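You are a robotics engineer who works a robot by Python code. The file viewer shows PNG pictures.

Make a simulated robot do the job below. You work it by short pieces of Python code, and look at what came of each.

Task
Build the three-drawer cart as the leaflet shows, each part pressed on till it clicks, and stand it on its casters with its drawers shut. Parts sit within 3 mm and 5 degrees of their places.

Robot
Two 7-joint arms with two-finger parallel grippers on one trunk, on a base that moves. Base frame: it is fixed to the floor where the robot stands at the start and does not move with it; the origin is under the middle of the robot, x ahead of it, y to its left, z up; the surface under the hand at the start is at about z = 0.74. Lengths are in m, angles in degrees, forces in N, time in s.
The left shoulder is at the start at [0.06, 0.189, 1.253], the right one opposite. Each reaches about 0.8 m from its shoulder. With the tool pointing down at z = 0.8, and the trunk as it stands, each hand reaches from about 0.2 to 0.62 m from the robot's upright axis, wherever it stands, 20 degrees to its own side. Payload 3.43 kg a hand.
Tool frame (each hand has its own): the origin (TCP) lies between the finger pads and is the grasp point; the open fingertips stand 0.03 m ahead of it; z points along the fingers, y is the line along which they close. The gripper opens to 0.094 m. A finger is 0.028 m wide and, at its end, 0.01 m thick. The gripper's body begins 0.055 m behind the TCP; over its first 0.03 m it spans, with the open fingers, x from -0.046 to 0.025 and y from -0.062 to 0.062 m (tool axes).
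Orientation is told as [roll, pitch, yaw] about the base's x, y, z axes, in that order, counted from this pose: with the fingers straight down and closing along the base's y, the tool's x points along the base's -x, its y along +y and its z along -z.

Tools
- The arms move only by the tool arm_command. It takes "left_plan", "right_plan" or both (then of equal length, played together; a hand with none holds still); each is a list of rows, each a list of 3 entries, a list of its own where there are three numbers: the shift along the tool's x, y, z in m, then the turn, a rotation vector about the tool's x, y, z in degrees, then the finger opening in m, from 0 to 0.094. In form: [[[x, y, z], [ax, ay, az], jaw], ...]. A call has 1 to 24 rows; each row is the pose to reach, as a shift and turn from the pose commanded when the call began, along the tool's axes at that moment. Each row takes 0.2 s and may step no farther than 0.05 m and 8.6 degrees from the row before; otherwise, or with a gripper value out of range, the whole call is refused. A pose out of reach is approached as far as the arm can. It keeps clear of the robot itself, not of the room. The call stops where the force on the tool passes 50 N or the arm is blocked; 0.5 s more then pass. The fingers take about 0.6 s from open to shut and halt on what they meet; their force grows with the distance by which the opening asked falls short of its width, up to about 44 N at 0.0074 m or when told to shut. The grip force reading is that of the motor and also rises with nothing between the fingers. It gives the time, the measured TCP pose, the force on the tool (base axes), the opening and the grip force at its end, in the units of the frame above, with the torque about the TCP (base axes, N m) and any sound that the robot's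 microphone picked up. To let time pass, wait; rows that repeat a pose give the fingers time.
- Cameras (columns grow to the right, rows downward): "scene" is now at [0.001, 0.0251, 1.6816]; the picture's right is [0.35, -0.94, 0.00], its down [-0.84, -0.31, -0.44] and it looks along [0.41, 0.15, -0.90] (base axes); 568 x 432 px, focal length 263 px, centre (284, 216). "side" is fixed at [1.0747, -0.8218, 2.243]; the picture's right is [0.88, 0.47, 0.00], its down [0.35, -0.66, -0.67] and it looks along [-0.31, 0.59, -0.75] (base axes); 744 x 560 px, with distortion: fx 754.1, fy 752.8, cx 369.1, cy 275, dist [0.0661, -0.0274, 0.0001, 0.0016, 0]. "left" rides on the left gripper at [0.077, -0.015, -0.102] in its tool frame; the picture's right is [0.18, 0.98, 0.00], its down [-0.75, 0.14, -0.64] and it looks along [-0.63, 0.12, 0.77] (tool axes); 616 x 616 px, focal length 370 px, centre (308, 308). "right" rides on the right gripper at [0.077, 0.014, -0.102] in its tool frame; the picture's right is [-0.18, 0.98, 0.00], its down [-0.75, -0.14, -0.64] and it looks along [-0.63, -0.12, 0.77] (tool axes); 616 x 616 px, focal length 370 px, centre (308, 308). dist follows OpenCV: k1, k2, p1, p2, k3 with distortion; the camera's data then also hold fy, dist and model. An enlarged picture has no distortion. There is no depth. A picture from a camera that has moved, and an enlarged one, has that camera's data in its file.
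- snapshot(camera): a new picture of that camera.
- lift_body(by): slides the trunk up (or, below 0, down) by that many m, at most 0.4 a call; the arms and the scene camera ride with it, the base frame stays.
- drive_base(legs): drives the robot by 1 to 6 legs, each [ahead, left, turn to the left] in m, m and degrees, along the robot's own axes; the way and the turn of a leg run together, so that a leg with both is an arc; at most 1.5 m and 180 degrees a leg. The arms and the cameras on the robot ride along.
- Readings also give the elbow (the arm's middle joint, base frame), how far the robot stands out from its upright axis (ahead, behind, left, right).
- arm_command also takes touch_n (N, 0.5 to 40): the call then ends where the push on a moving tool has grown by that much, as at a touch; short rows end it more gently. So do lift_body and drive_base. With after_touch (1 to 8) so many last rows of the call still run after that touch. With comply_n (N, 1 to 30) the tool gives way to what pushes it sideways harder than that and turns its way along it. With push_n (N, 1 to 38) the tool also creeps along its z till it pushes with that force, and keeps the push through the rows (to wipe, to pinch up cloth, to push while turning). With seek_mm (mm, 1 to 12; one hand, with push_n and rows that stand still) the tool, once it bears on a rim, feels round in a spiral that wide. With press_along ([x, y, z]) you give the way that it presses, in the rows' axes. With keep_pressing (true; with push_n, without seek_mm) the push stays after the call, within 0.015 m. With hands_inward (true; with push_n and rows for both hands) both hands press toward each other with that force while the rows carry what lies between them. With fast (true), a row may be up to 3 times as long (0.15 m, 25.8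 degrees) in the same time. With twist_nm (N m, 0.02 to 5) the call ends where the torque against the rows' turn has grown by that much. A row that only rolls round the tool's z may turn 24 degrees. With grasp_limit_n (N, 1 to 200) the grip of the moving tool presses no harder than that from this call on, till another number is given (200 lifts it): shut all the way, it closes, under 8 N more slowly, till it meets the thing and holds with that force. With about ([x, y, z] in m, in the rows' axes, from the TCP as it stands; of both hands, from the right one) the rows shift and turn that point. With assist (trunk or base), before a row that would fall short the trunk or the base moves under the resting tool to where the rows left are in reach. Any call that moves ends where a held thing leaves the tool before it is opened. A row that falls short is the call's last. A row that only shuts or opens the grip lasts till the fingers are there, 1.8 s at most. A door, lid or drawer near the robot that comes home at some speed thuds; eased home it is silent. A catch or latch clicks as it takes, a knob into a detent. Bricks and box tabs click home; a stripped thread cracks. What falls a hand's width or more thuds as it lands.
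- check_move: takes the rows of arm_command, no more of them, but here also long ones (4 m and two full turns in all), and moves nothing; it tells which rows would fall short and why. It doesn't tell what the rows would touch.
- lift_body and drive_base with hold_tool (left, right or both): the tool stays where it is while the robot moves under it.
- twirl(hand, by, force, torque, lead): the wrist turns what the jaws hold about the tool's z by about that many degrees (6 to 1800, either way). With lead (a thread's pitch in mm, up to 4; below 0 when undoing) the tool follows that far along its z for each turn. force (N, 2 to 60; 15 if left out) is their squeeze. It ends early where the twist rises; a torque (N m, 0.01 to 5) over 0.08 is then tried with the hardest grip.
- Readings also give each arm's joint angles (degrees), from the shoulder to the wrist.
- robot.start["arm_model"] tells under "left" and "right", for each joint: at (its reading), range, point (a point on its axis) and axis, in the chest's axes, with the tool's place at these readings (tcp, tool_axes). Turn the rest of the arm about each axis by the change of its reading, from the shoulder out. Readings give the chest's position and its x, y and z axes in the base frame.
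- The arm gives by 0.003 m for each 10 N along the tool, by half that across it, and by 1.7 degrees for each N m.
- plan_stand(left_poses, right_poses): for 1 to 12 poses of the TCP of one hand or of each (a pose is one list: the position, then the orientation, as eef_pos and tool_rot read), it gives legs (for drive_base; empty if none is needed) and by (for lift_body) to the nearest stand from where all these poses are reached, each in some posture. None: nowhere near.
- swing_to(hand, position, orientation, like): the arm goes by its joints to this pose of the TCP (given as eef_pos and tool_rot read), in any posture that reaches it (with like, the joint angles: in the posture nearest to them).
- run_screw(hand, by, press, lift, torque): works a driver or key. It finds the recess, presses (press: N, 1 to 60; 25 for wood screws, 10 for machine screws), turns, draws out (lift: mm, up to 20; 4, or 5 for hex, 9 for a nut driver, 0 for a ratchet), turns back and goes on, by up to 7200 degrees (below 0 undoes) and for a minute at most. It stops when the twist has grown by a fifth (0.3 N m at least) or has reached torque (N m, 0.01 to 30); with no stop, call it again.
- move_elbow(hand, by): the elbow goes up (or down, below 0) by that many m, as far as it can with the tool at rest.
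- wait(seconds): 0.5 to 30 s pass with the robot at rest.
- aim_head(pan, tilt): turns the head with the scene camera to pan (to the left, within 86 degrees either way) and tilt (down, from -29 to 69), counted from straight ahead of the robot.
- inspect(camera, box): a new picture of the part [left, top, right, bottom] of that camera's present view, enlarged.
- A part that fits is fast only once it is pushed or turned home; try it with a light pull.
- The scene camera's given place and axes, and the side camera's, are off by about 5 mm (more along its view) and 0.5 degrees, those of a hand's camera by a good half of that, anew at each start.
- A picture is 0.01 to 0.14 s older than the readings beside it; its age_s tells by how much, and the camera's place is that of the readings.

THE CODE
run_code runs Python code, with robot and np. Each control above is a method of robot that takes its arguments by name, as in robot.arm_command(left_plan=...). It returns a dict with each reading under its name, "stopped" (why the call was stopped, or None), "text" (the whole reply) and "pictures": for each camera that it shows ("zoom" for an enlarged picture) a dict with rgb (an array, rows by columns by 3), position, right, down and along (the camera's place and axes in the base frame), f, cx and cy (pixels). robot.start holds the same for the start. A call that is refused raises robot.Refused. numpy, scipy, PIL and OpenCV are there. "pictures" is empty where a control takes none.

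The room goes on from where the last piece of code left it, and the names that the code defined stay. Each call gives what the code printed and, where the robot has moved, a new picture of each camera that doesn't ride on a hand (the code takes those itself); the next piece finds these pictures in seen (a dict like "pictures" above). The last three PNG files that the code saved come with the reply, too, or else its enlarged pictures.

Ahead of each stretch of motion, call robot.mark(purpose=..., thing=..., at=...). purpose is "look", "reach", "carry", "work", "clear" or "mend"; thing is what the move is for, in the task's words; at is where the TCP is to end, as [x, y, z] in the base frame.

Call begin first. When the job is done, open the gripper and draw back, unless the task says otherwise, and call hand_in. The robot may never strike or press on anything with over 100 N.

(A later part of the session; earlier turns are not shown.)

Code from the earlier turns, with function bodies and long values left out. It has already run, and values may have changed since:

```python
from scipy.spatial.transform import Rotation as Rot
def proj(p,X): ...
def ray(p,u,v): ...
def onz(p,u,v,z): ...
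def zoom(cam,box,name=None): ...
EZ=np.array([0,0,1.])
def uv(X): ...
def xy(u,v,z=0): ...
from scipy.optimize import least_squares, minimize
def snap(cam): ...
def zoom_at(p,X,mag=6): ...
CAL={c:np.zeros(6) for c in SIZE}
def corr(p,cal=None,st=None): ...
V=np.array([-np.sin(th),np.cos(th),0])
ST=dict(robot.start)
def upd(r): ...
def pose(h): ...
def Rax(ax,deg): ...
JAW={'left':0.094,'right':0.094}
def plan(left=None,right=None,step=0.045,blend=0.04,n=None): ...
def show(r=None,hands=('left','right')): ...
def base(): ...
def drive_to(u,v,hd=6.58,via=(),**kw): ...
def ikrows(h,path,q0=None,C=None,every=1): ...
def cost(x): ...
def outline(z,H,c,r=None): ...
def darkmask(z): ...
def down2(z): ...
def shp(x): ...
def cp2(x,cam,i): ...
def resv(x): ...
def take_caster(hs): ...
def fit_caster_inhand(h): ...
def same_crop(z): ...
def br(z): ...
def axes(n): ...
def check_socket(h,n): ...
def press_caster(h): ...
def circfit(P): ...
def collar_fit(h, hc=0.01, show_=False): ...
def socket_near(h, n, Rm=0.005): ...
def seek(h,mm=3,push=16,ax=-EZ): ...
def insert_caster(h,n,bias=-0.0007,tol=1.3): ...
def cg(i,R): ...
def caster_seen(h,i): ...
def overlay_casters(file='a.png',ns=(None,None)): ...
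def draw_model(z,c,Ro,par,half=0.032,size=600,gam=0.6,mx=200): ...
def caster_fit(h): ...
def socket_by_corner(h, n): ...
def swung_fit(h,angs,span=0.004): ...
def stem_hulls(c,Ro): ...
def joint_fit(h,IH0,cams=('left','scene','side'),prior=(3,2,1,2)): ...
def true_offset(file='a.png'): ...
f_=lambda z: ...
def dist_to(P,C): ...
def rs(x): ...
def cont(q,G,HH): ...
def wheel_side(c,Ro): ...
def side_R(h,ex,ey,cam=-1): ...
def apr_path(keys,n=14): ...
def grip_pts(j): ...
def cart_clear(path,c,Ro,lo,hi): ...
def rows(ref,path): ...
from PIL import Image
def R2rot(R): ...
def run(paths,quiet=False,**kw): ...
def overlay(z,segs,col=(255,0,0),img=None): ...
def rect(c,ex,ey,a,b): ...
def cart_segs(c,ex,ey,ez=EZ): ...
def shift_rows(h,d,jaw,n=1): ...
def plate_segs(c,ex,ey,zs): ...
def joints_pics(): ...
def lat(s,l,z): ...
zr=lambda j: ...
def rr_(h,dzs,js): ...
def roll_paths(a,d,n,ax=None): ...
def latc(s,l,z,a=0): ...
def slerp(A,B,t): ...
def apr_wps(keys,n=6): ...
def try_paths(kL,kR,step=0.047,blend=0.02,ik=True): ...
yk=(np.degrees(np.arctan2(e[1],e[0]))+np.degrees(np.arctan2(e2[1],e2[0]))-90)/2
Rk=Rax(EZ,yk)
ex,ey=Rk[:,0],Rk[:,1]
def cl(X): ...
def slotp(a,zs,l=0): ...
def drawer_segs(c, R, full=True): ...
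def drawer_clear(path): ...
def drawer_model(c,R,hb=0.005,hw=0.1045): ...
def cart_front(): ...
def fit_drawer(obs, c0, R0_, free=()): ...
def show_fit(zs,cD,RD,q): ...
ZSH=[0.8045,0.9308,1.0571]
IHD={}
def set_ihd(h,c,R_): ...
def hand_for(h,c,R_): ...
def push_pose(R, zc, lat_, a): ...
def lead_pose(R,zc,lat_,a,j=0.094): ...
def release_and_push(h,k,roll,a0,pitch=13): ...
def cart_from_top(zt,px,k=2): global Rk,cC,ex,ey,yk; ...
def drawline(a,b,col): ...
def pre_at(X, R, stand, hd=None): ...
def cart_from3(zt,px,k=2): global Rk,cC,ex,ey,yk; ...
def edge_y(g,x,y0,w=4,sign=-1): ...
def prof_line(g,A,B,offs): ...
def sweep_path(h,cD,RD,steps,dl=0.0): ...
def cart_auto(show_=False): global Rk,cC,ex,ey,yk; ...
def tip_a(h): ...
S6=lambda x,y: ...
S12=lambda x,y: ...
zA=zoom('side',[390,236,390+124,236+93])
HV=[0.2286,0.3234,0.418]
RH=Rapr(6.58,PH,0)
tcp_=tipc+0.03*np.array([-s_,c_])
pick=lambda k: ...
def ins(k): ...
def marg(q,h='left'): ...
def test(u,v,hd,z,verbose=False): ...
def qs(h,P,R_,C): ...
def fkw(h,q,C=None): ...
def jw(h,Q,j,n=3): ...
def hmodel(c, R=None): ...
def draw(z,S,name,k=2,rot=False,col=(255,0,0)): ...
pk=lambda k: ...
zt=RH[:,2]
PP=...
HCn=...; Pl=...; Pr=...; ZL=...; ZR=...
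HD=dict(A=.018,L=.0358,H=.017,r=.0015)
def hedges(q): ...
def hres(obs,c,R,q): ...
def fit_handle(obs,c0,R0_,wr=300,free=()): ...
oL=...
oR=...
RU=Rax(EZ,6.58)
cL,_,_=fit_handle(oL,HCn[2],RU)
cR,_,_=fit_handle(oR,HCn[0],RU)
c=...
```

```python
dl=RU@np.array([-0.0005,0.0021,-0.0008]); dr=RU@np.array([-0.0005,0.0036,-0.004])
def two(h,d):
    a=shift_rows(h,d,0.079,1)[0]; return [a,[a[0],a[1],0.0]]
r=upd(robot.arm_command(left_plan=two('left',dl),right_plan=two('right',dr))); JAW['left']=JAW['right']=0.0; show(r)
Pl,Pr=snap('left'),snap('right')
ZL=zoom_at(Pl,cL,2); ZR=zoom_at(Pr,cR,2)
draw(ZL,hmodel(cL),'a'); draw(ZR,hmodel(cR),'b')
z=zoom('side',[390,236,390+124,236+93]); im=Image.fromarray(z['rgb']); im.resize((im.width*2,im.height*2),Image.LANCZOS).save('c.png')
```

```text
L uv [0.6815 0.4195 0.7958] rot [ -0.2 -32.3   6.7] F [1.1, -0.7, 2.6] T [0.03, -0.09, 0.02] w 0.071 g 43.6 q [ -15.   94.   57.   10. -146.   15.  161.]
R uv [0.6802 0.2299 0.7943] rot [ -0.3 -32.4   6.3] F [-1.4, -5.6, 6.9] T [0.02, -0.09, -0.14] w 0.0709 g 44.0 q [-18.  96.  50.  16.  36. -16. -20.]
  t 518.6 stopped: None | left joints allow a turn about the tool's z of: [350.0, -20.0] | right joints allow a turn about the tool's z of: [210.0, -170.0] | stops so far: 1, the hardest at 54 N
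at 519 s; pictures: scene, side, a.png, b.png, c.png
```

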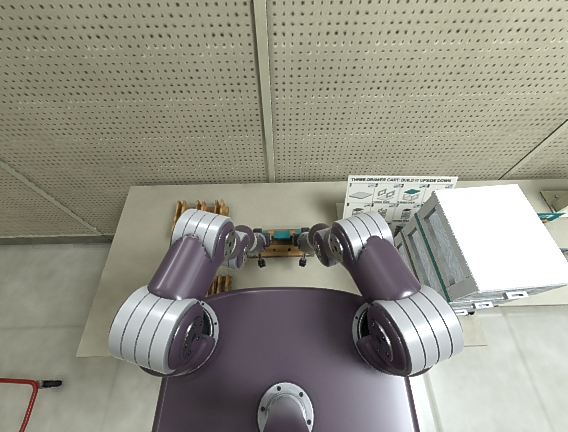

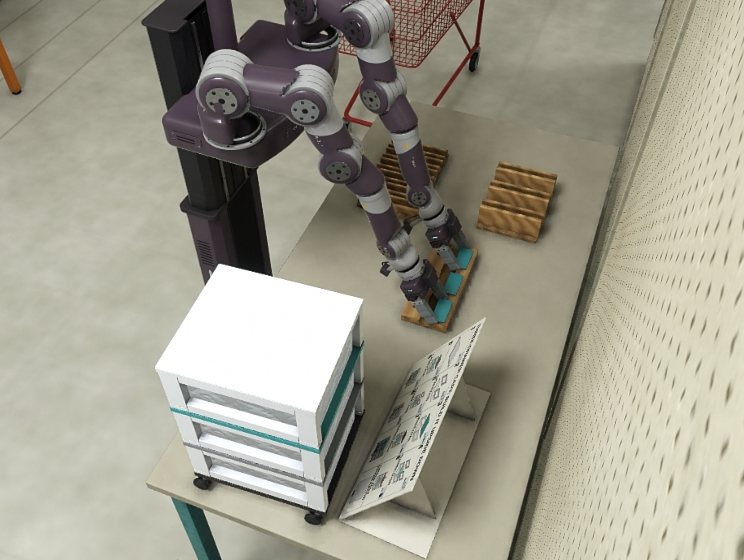

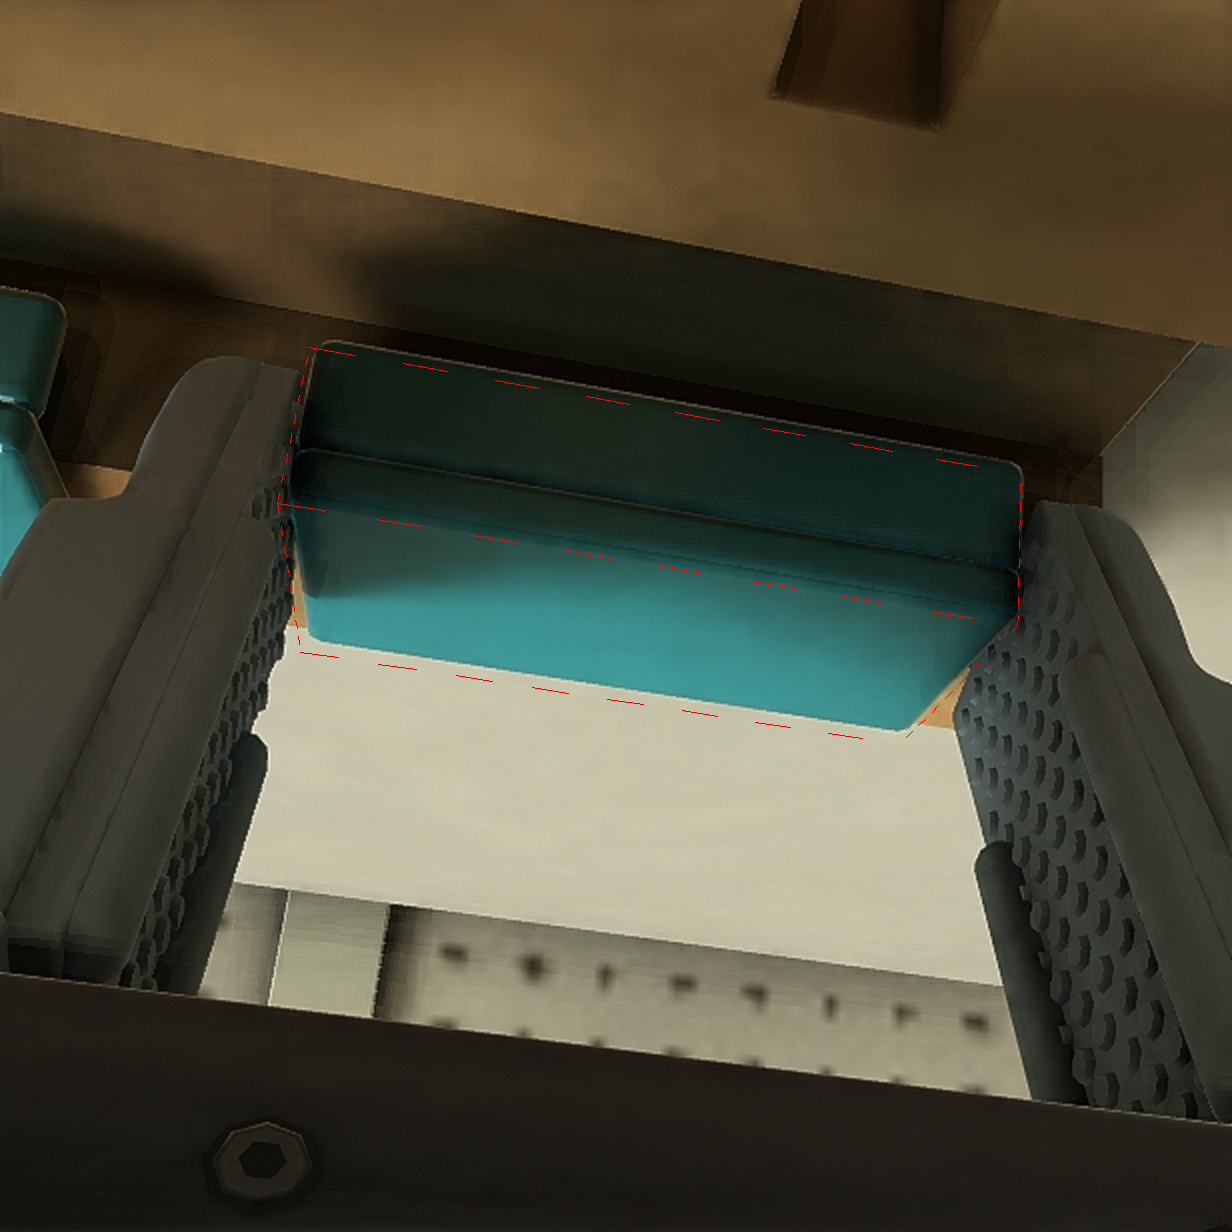

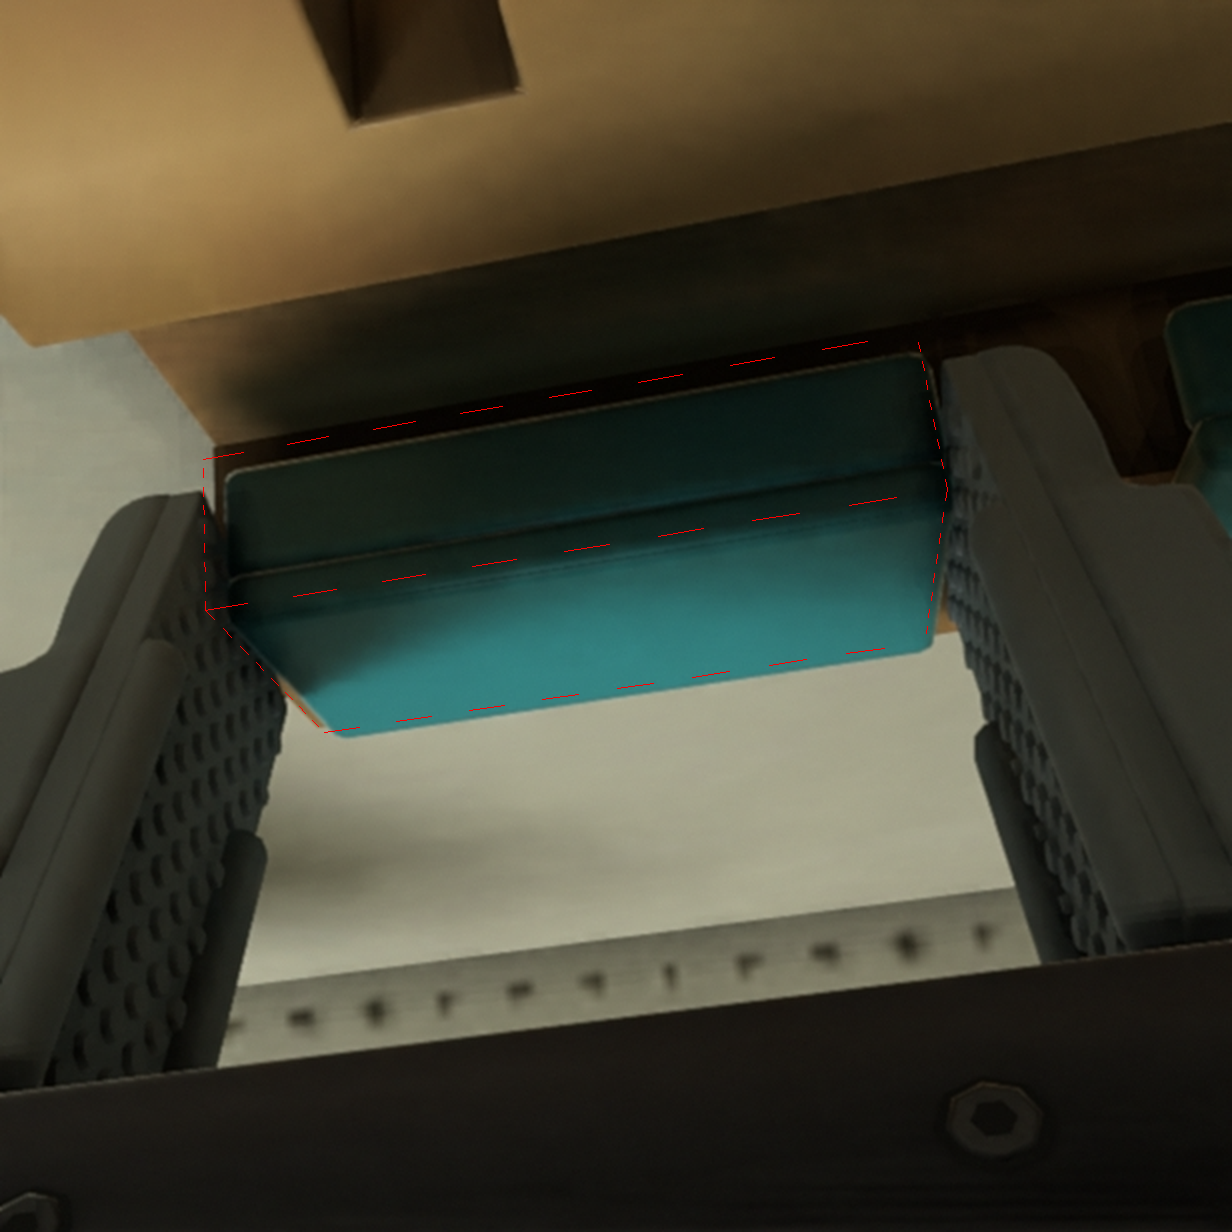

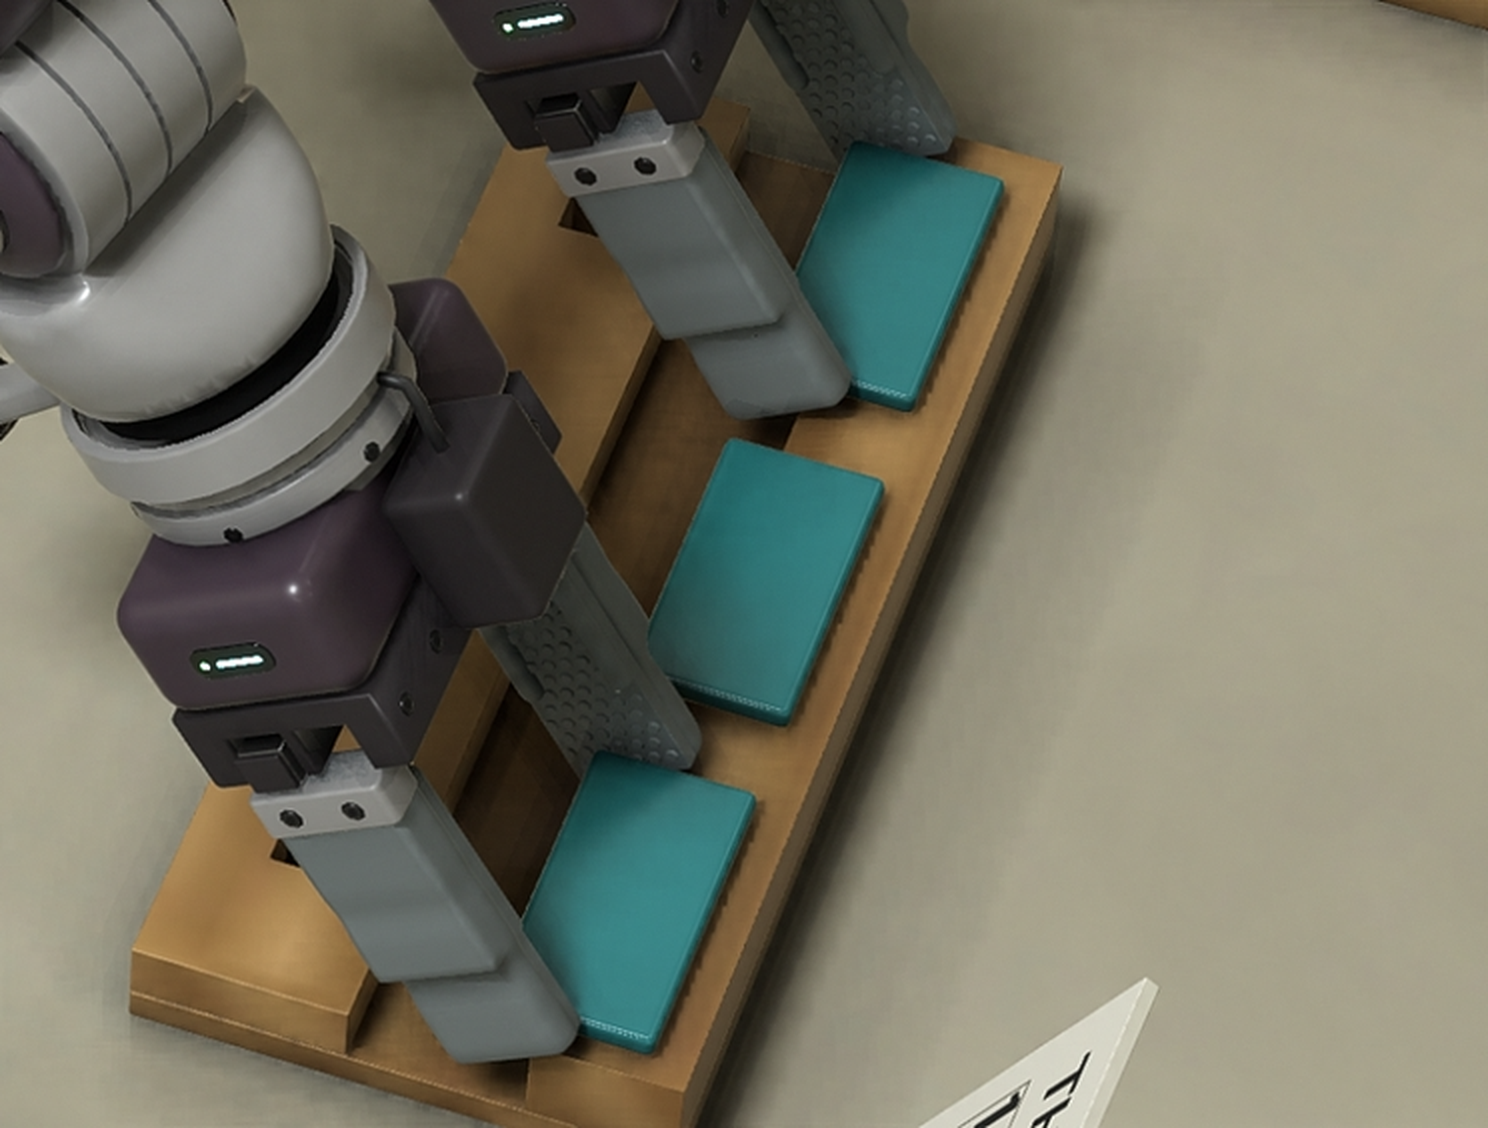

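```python
ZL0,ZR0=ZL,ZR
pl_,Rl_=pose('left'); pr_,Rr_=pose('right')
zs_=[0.003,0.009,0.018,0.029,0.039,0.045]
robot.mark(purpose='carry',thing='handles',at=[float(x) for x in ins(0)])
r=run({'left':[(pl_+z*EZ,Rl_,0.0) for z in zs_],'right':[(pr_+z*EZ-0.0005*V,Rr_,0.0) for z in zs_]})
Pl,Pr=snap('left'),snap('right')
ZL=zoom_at(Pl,cL+0.02*EZ,1.6); ZR=zoom_at(Pr,cR+0.02*EZ,1.6)
draw(ZL,hmodel(cL),'a'); draw(ZR,hmodel(cR),'b')
zB=zoom('side',[390,226,390+124,226+93]); zB['cam']='side'; im=Image.fromarray(zB['rgb']); im.resize((im.width*2,im.height*2),Image.LANCZOS).save('c.png')
```

```text
L uv [0.6794 0.4201 0.8411] rot [ -0.1 -32.    6.7] F [-0.1, 0.2, 0.5] T [-0.02, 0.0, -0.02] w 0.071 g 44.3 q [ -15.   78.   72.   13. -147.   16.  162.]
R uv [0.6799 0.2295 0.8394] rot [  0.1 -32.    6.5] F [0.2, -0.1, -0.3] T [0.0, 0.0, -0.02] w 0.0709 g 44.0 q [-18.  80.  64.  19.  32. -16. -17.]
  t 520.3 stopped: None | left joints allow a turn about the tool's z of: [350.0, -20.0] | right joints allow a turn about the tool's z of: [210.0, -170.0] | stops so far: 1, the hardest at 54 N
at 520 s; pictures: scene, side, a.png, b.png, c.png
```

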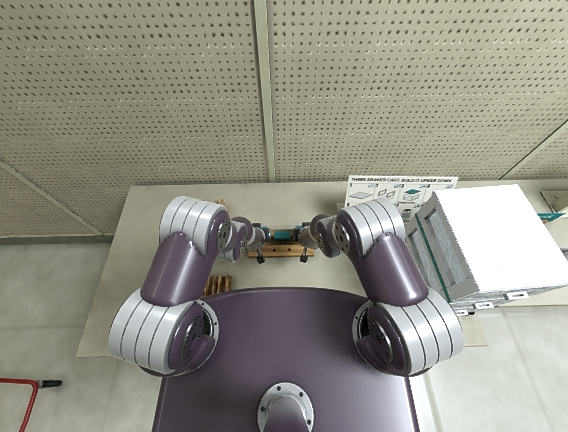

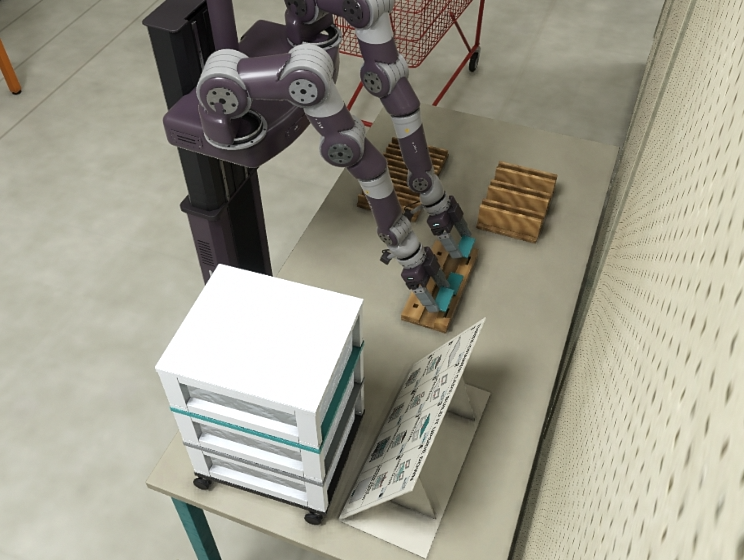

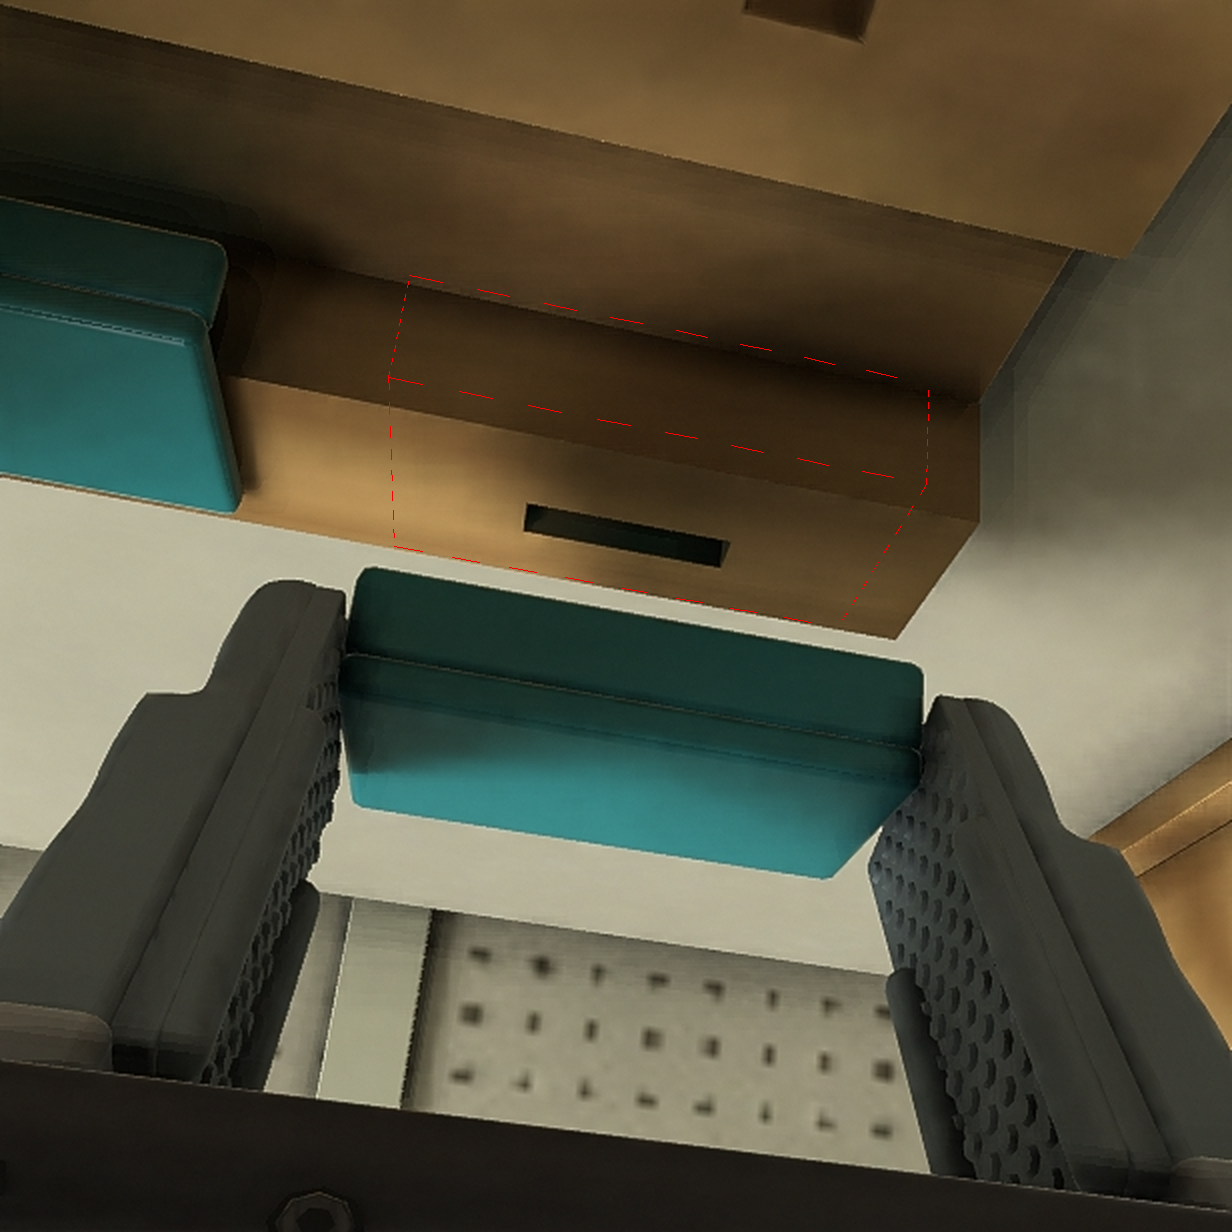

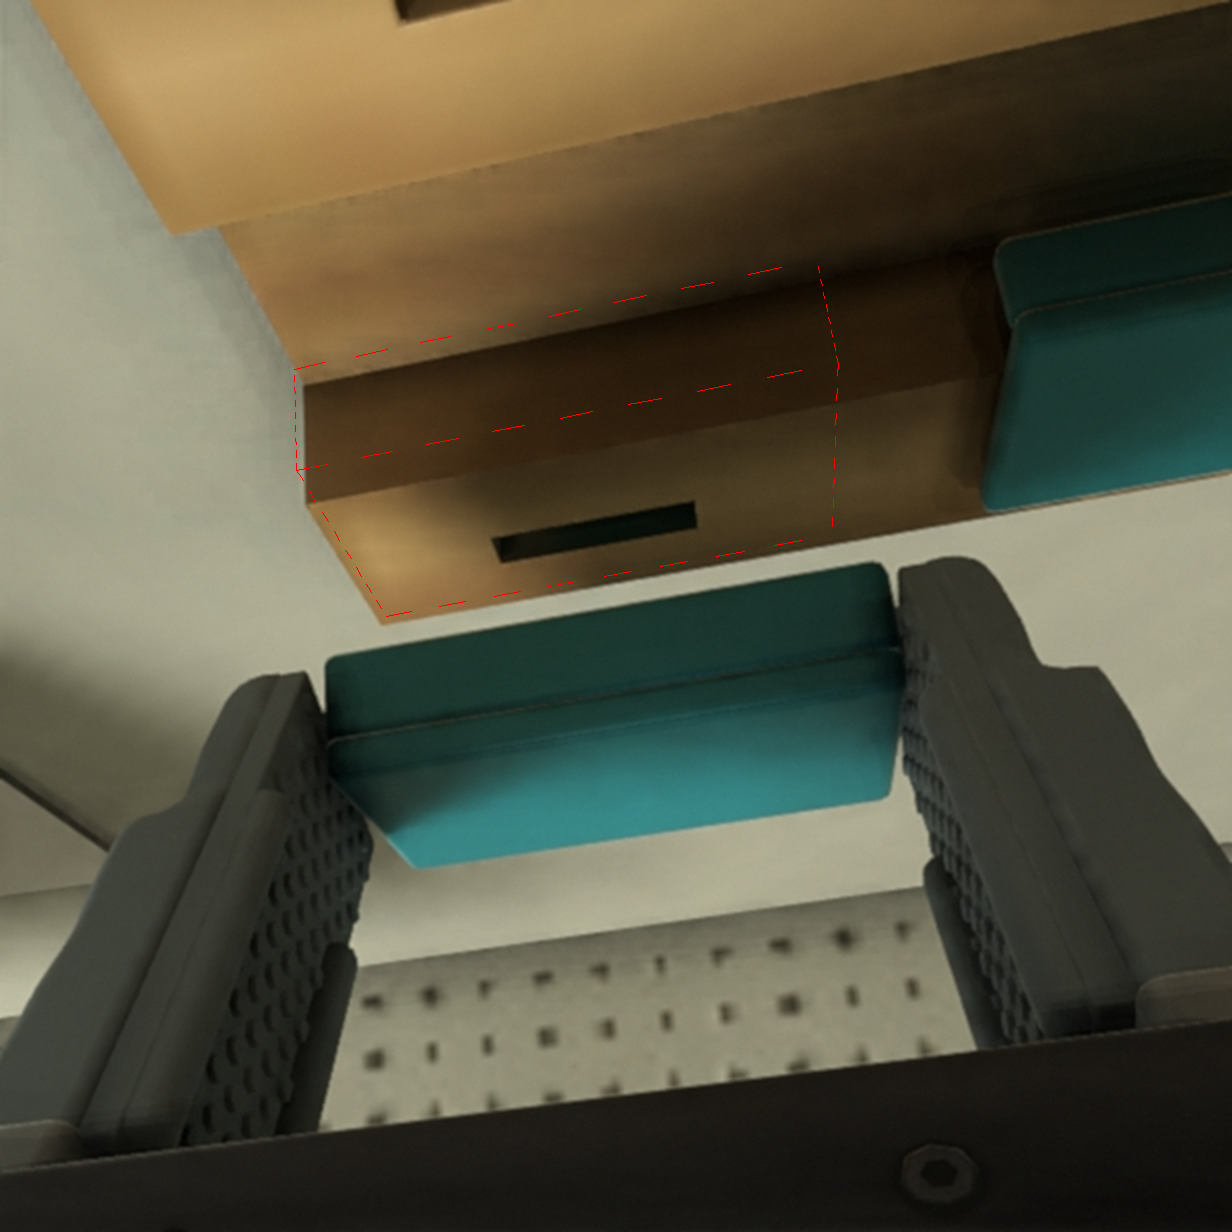

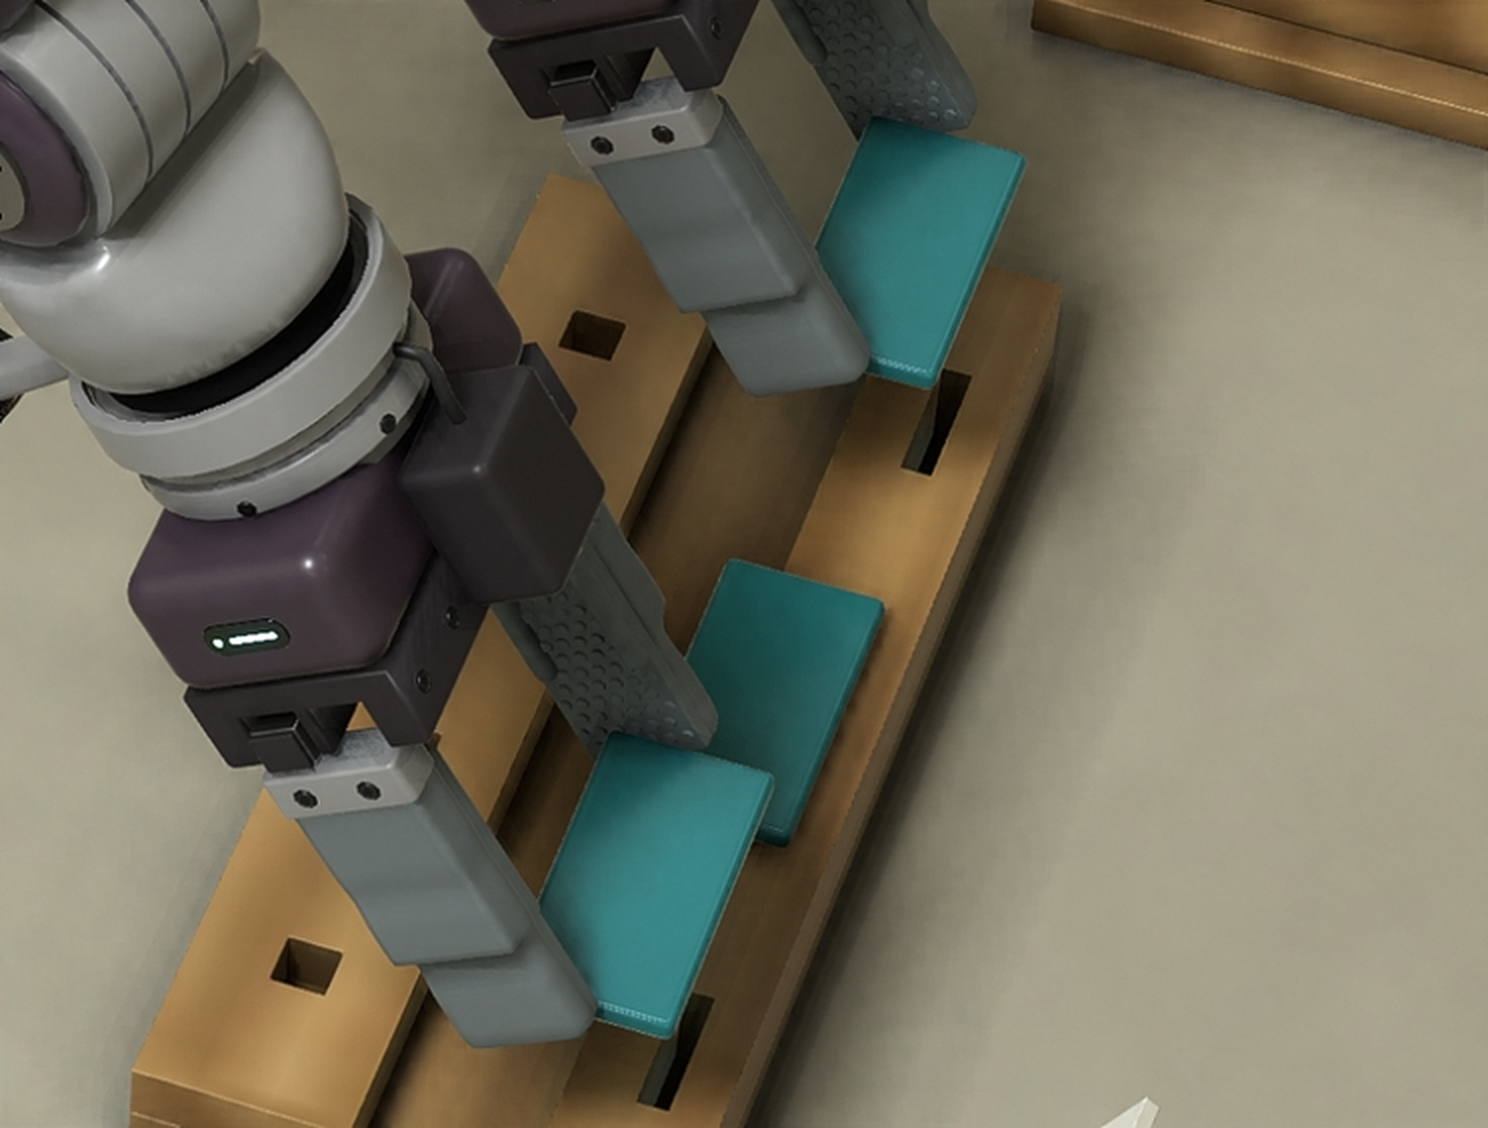

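```python
zBc,zAc=corr(zB),corr(zA)
for nm,Pn in(('H3',[(945,371),(971,376),(931,475),(902,469)]),('H1',[(688,994),(714,999),(669,1109),(638,1102)])):
    X=np.array([uv(onz(zBc,x/2,y/2,0.7705)) for x,y in Pn]); print(nm,'side',np.round(X[:,:2],4).tolist(),X.mean(0))
# plate silhouettes in the side picture taken before the grasp
oA={0:[(zA,2,'tL',(675,773))],}
oL=[(ZL,2,'lip',(400,571)),(ZL,2,'lip',(890,659)),(ZL,2,'far',(390,812)),(ZL,2,'far',(800,875)),(ZL,2,'vR',(352,600)),(ZL,2,'tR',(348,775)),(ZL,2,'vL',(923,700)),(ZL,2,'tL',(858,852))]
oR=[(ZR,2,'lip',(360,653)),(ZR,2,'lip',(850,565)),(ZR,2,'far',(440,866)),(ZR,2,'far',(860,803)),(ZR,2,'vR',(326,690)),(ZR,2,'tR',(392,845)),(ZR,2,'vL',(892,595)),(ZR,2,'tL',(895,765))]
HH={}
for h,o,c0,Z_,Pn in(('left',oL,cL,ZL,[(527,503),(730,541),(722,566),(524,530)]),('right',oR,cR,ZR,[(492,538),(695,500),(697,527),(502,563)])):
    c,R_,q=fit_handle(o,c0+0.045*EZ,RU); HH[h]=(c,R_)
    X=np.array([onz(corr(Z_),x/2,y/2,c[2]-0.045-0.005) for x,y in Pn]); Y=(X-c)@RU*1000
    print(h,uv(c),'in hand',np.round(RU.T@(pose(h)[0]-c)*1000,1),'slot rel',np.round(Y,1).tolist(),np.round(Y.mean(0),1))
# H2 (still seated) in both hand pictures, for the true height of the block in each camera
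o2L=[(ZL,2,'lip',(20,201)),(ZL,2,'lip',(200,236)),(ZL,2,'far',(20,478)),(ZL,2,'far',(210,509)),(ZL,2,'vL',(222,285)),(ZL,2,'tL',(228,420))]
o2R=[(ZR,2,'lip',(1030,234)),(ZR,2,'lip',(1220,196)),(ZR,2,'far',(1010,510)),(ZR,2,'far',(1220,474)),(ZR,2,'vR',(1000,285)),(ZR,2,'tR',(995,420))]
for o in(o2L,o2R): print(uv(fit_handle(o,HCn[1],RU)[0]))
```

```text
H3 side [[0.7136, 0.4335], [0.7194, 0.4342], [0.7196, 0.4025], [0.7132, 0.4019]] [0.7164 0.418  0.7705]
H1 side [[0.7141, 0.2434], [0.7196, 0.2441], [0.7197, 0.2128], [0.7132, 0.2123]] [0.7167 0.2282 0.7705]
res [ 0.15  0.15  0.1   0.01 -0.07 -0.02 -0.3   0.25] rot [ 0. -0.  0.] {}
left [0.7025 0.4189 0.8202] in hand [-23.1   1.2  20.9] slot rel [[9.1, -17.4, -50.0], [9.0, 14.2, -50.0], [15.5, 14.6, -50.0], [15.7, -17.3, -50.0]] [ 12.3  -1.5 -50. ]
res [-0.01  0.11 -0.15  0.12 -0.14  0.14 -0.11  0.1 ] rot [ 0. -0. -0.] {}
right [0.7054 0.2325 0.8177] in hand [-25.5  -3.   21.7] slot rel [[8.6, -17.7, -50.0], [8.6, 14.2, -50.0], [15.2, 14.0, -50.0], [15.2, -17.8, -50.0]] [ 11.9  -1.8 -50. ]
res [-0.18  0.1   0.27 -0.24 -0.22  0.23] rot [-0.01  0.    0.01] {}
[0.7029 0.3236 0.7759]
res [ 0.04 -0.09 -0.11  0.14 -0.15  0.15] rot [ 0.  0. -0.] {}
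[0.7034 0.3246 0.7752]
at 520 s; pictures: none, as the robot has not moved
```

```python
TG=0.0121
for h in HH:
    c,R_=HH[h]; 
    p,R=pose(h); Rh=RU.copy(); set_ihd(h,c,Rh)
def seat(k,l=0): return slotp(-0.0085-TG,ZSH[k]+0.076+0.005,l)
hd=base()[1]; bi=uv(slotp(-0.545,0))
pR0,RR0=hand_for('right',seat(0)+0.06*EZ-0.09*ex,Rk)
cRp=pre_at(pR0,RR0,bi[:2],yk)
pL0,RL0=hand_for('left',seat(1)+0.04*EZ-0.09*ex+0.20*ey,Rax(EZ,22)@Rk)
cLp=pre_at(pL0,RL0,bi[:2],yk)
PP=plan(left=[cLp+(0.0,)],right=[cRp+(0.0,)],step=0.045)
ikrows('left',PP['left']); 
c=robot.check_move(left_plan=rows(pose('left'),PP['left']),right_plan=rows(pose('right'),PP['right'])); print(len(PP['left']),c['text'][:400])
ch=[cLp+(0.0,)]+[pre_at(*hand_for('left',seat(1)+dz*EZ,Rk),bi[:2],yk)+(0.0,) for dz in(0.045,0)]
ikrows('left',ch)
bt=[round(float(np.linalg.norm((a[0]+grip_pts(.07)@a[1].T)[:,None]-(b[0]+grip_pts(.07)@b[1].T)[None],axis=2).min()),3) for a,b in zip(PP['left'],PP['right'])]; print(bt)
print(Rax(EZ,hd).T@(cRp[0]-base()[0]),Rax(EZ,hd).T@(cLp[0]-base()[0]))
```

```text
0 [ -14.   74.   75.   14. -147.   16.  162.] 0.0
1 [ -14.   60.   85.   19. -145.   18.  163.] 0.0
2 [ -13.   46.   92.   27. -143.   19.  164.] 0.0
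3 [ -12.   33.   95.   39. -143.   21.  166.] 0.0
4 [ -11.   21.   95.   52. -141.   22.  166.] 0.0
5 [ -10.    9.   94.   64. -138.   22.  165.] 0.0
6 [  -9.    3.   92.   72. -135.   22.  163.] 0.0
7 [  -8.    1.   91.   75. -134.   22.  163.] 0.0
8 every row is in reach
0 [  -8.    8.   81.   83. -141.   25.  171.] 0.0
1 [ -30.   36.   48.   76. -119.   17.  146.] 0.0
2 [ -30.   43.   52.   67. -124.   18.  151.] 0.0
[0.066, 0.066, 0.071, 0.07, 0.062, 0.058, 0.059, 0.06]
[ 0.4089 -0.003   0.9672] [0.4125 0.1925 1.0727]
at 520 s; pictures: scene, side
```

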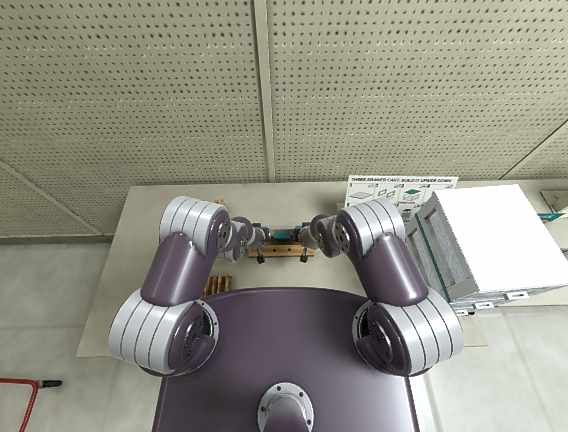

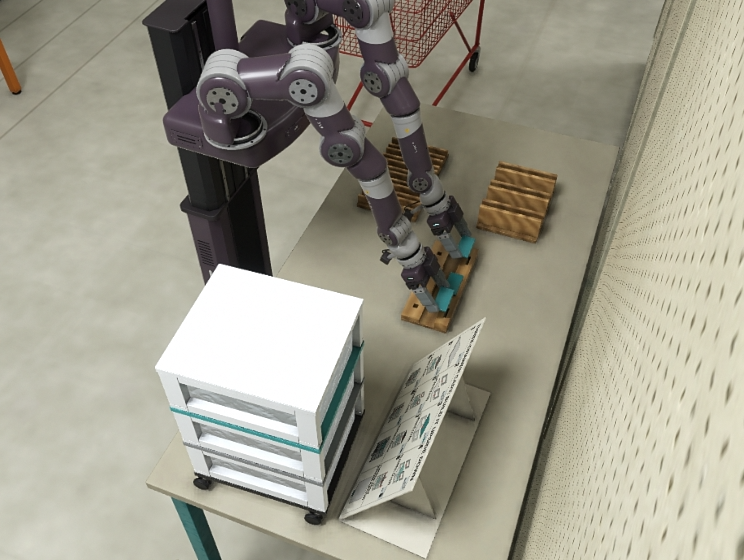

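```python
r=run(PP)
if not r.get('bad'):
    r=drive_to(bi[0],bi[1],yk,via=[(-0.17,0.06,8.0)])
    cart_auto()
    p,R=pose('right'); c=p+R@IHD['right'][0]; print(cl(c),cl(seat(0)))
    sd=snap('side'); zT=zoom_at(sd,c,6); im=Image.fromarray(zT['rgb']); im.resize((im.width*2,im.height*2),Image.LANCZOS).save('a.png')
    Pl,Pr=snap('left'),snap('right'); Image.fromarray(np.hstack([Pl['rgb'],Pr['rgb']])).save('b.png')
```

```text
L uv [0.6141 0.5045 1.0717] rot [ -0.3 -32.1  26.9] F [-0.7, 0.6, -0.2] T [0.02, 0.02, -0.02] w 0.071 g 44.3 q [  -9.   -1.   94.   73. -132.   21.  160.]
R uv [0.6042 0.3106 0.9625] rot [  0.2 -32.2   5. ] F [0.4, -0.6, -0.7] T [-0.04, 0.03, -0.05] w 0.0709 g 44.5 q [-38.  38.  82.  49.  51. -25. -15.]
  t 523.1 stopped: None | left joints allow a turn about the tool's z of: [360.0, -10.0] | right joints allow a turn about the tool's z of: [200.0, -170.0] | stops so far: 1, the hardest at 54 N
legs [[-0.365 -0.263  3.   ]
 [-0.032 -0.36   2.242]] -> base uv [-0.1894 -0.298   0.    ] 10.2
L uv [ 0.2063 -0.0816  1.0714] rot [ -0.2 -32.   31.9] F [-0.3, -0.7, -0.5] T [-0.01, -0.06, 0.01] w 0.071 g 43.4 q [  -9.   -1.   94.   72. -132.   21.  160.]
R uv [ 0.2135 -0.275   0.9634] rot [  0.  -32.    9.9] F [0.1, -0.2, 0.2] T [-0.01, 0.01, 0.01] w 0.0709 g 44.0 q [-38.  38.  82.  49.  51. -25. -15.]
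  t 528.2 stopped: None | stops so far: 1, the hardest at 54 N
cart [ 0.5016 -0.2566] 10.23 moved [-0.   0.1] res [ 0.1  0.1 -0.1 -0.1 -0.1  0.1  0.   0.2  0.2 -0.1 -0.2 -0.2]
[-0.2632  0.0028  0.9417] [-0.1651 -0.      0.8855]
at 528 s; pictures: scene, side, a.png, b.png
```

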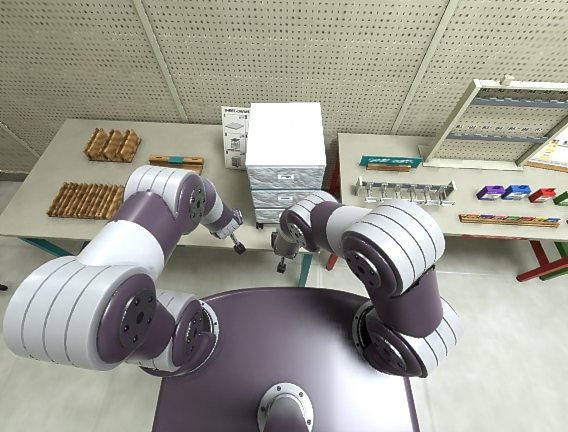

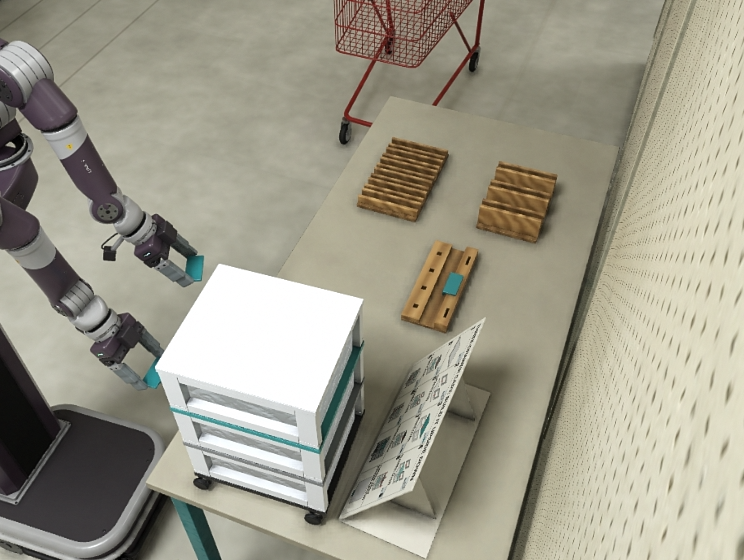

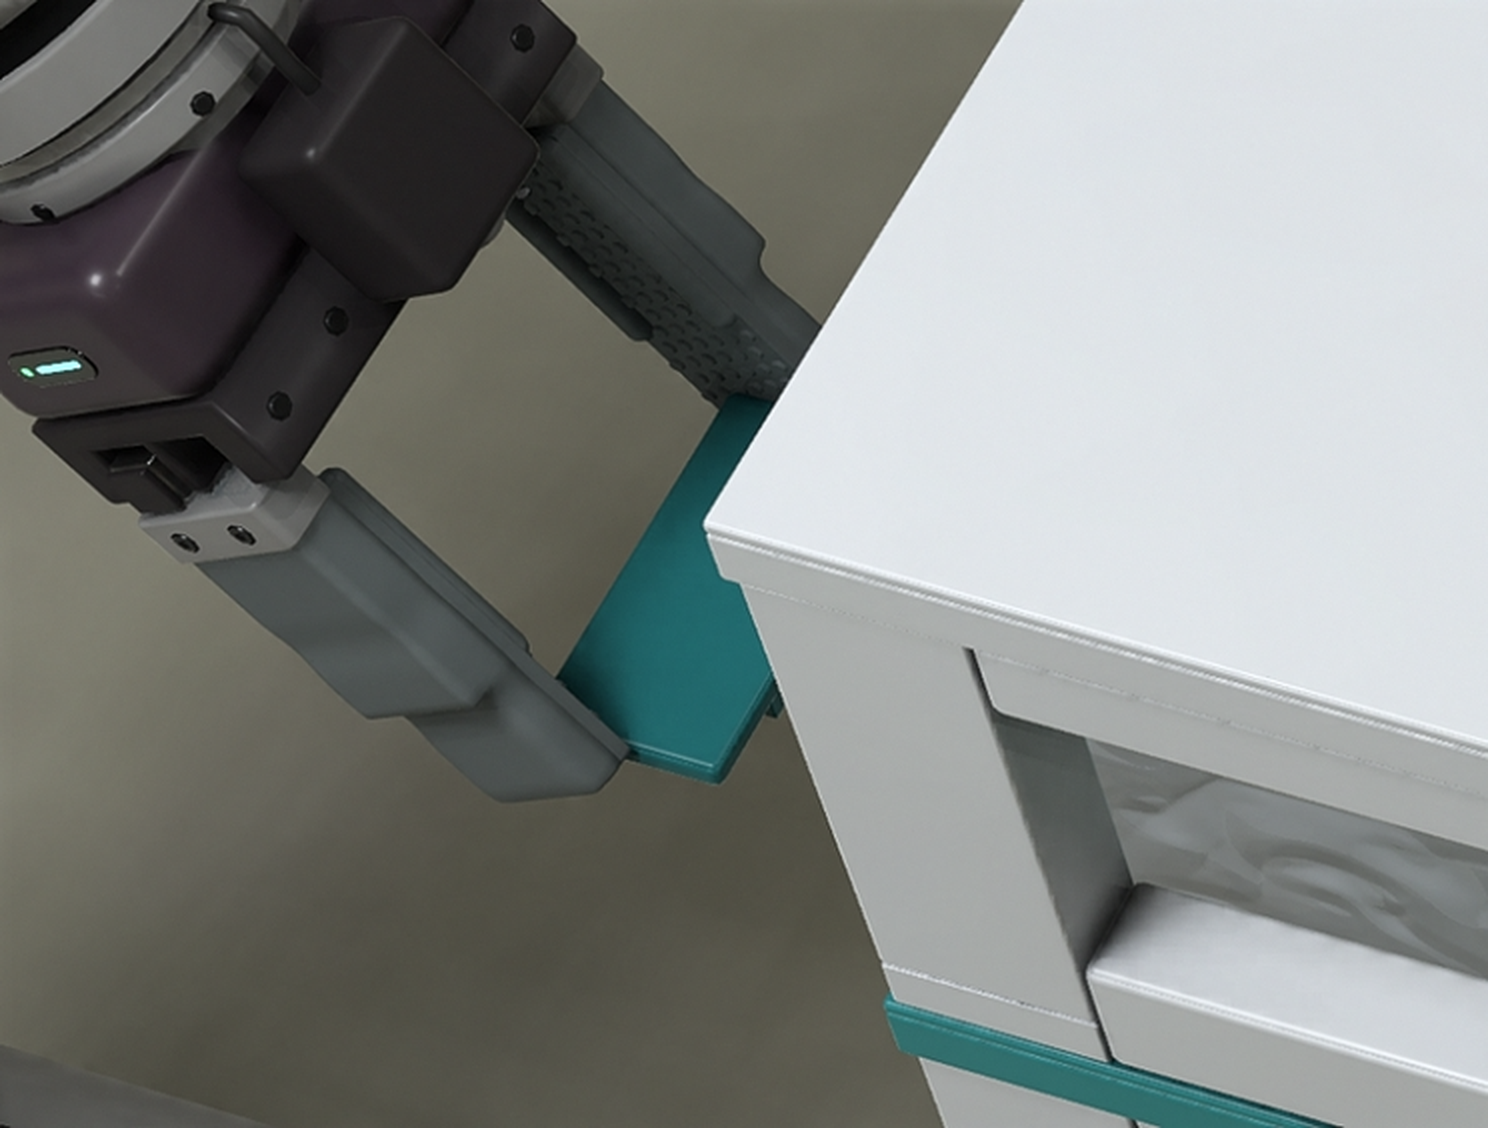

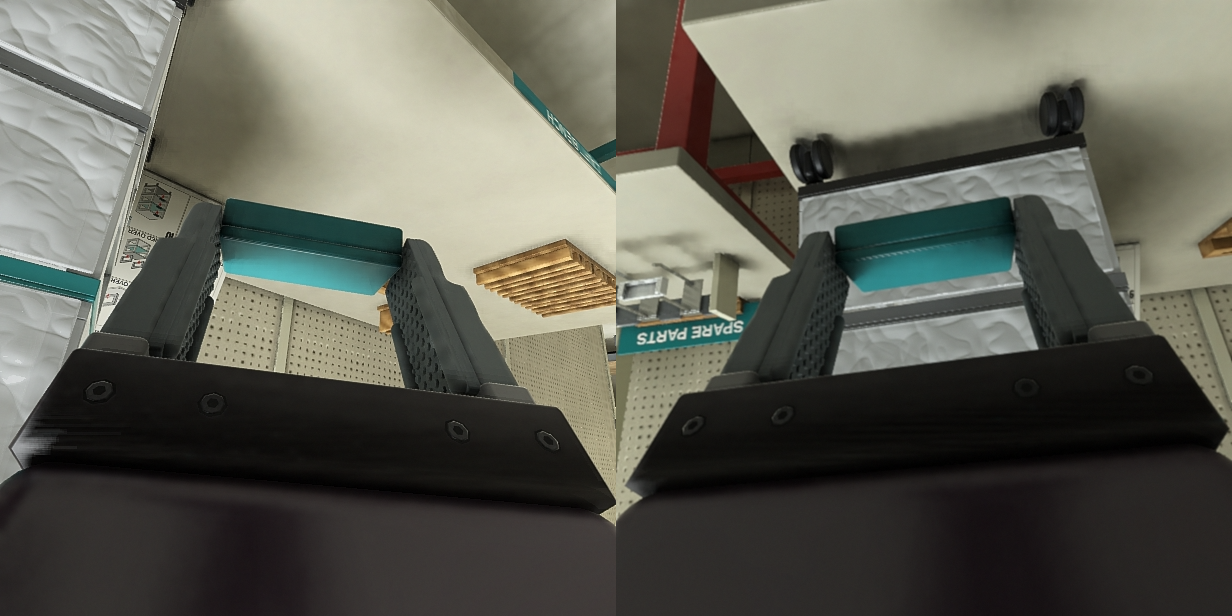

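```python
p,R=pose('left'); cl_=p+R@IHD['left'][0]
zT2=zoom_at(sd,cl_,12); im=Image.fromarray(zT2['rgb']); im.resize((im.width*2,im.height*2),Image.LANCZOS).save('a.png')
sc=snap('scene'); zF=zoom_at(sc,slotp(0,1.0),5.5)
def bmodel(k,l=0,a=0,dz=0):
    z=ZSH[k]+0.076+dz
    return rect(slotp(a-.00775,z,l),ex,ey,.0155,.052)+rect(slotp(a-.0085,z,l),ex,ey,.0056,.031)
draw(zF,sum([bmodel(k) for k in range(3)],[])+cart_front(),'b')
# tongue corner of the right-hand handle
p,R=pose('right'); c=p+R@IHD['right'][0]; Rh=R@IHD['right'][1]
zc=corr(zT); off=np.array([716,771])-proj(zc,c+Rh@np.array([.0175,-.0355,-.001]))[0]*2; print('off',off)
for t in(0.010,0.012,0.014,0.016,0.018,0.02): print(t,proj(zc,[c+Rh@np.array([TG+s*.0025,-.015,-.005-t]) for s in(-1,1)])*2+off)
```

```text
off [-22.412    2.5258]
0.01 [[750.3706 707.8043]
 [776.4891 715.4127]]
0.012 [[752.8003 714.3271]
 [778.8955 721.9326]]
0.014 [[755.2254 720.8375]
 [781.2973 728.4401]]
0.016 [[757.6459 727.3355]
 [783.6945 734.9351]]
0.018 [[760.0617 733.8211]
 [786.0871 741.4178]]
0.02 [[762.473  740.2944]
 [788.4752 747.8881]]
at 528 s; pictures: a.png, b.png
```

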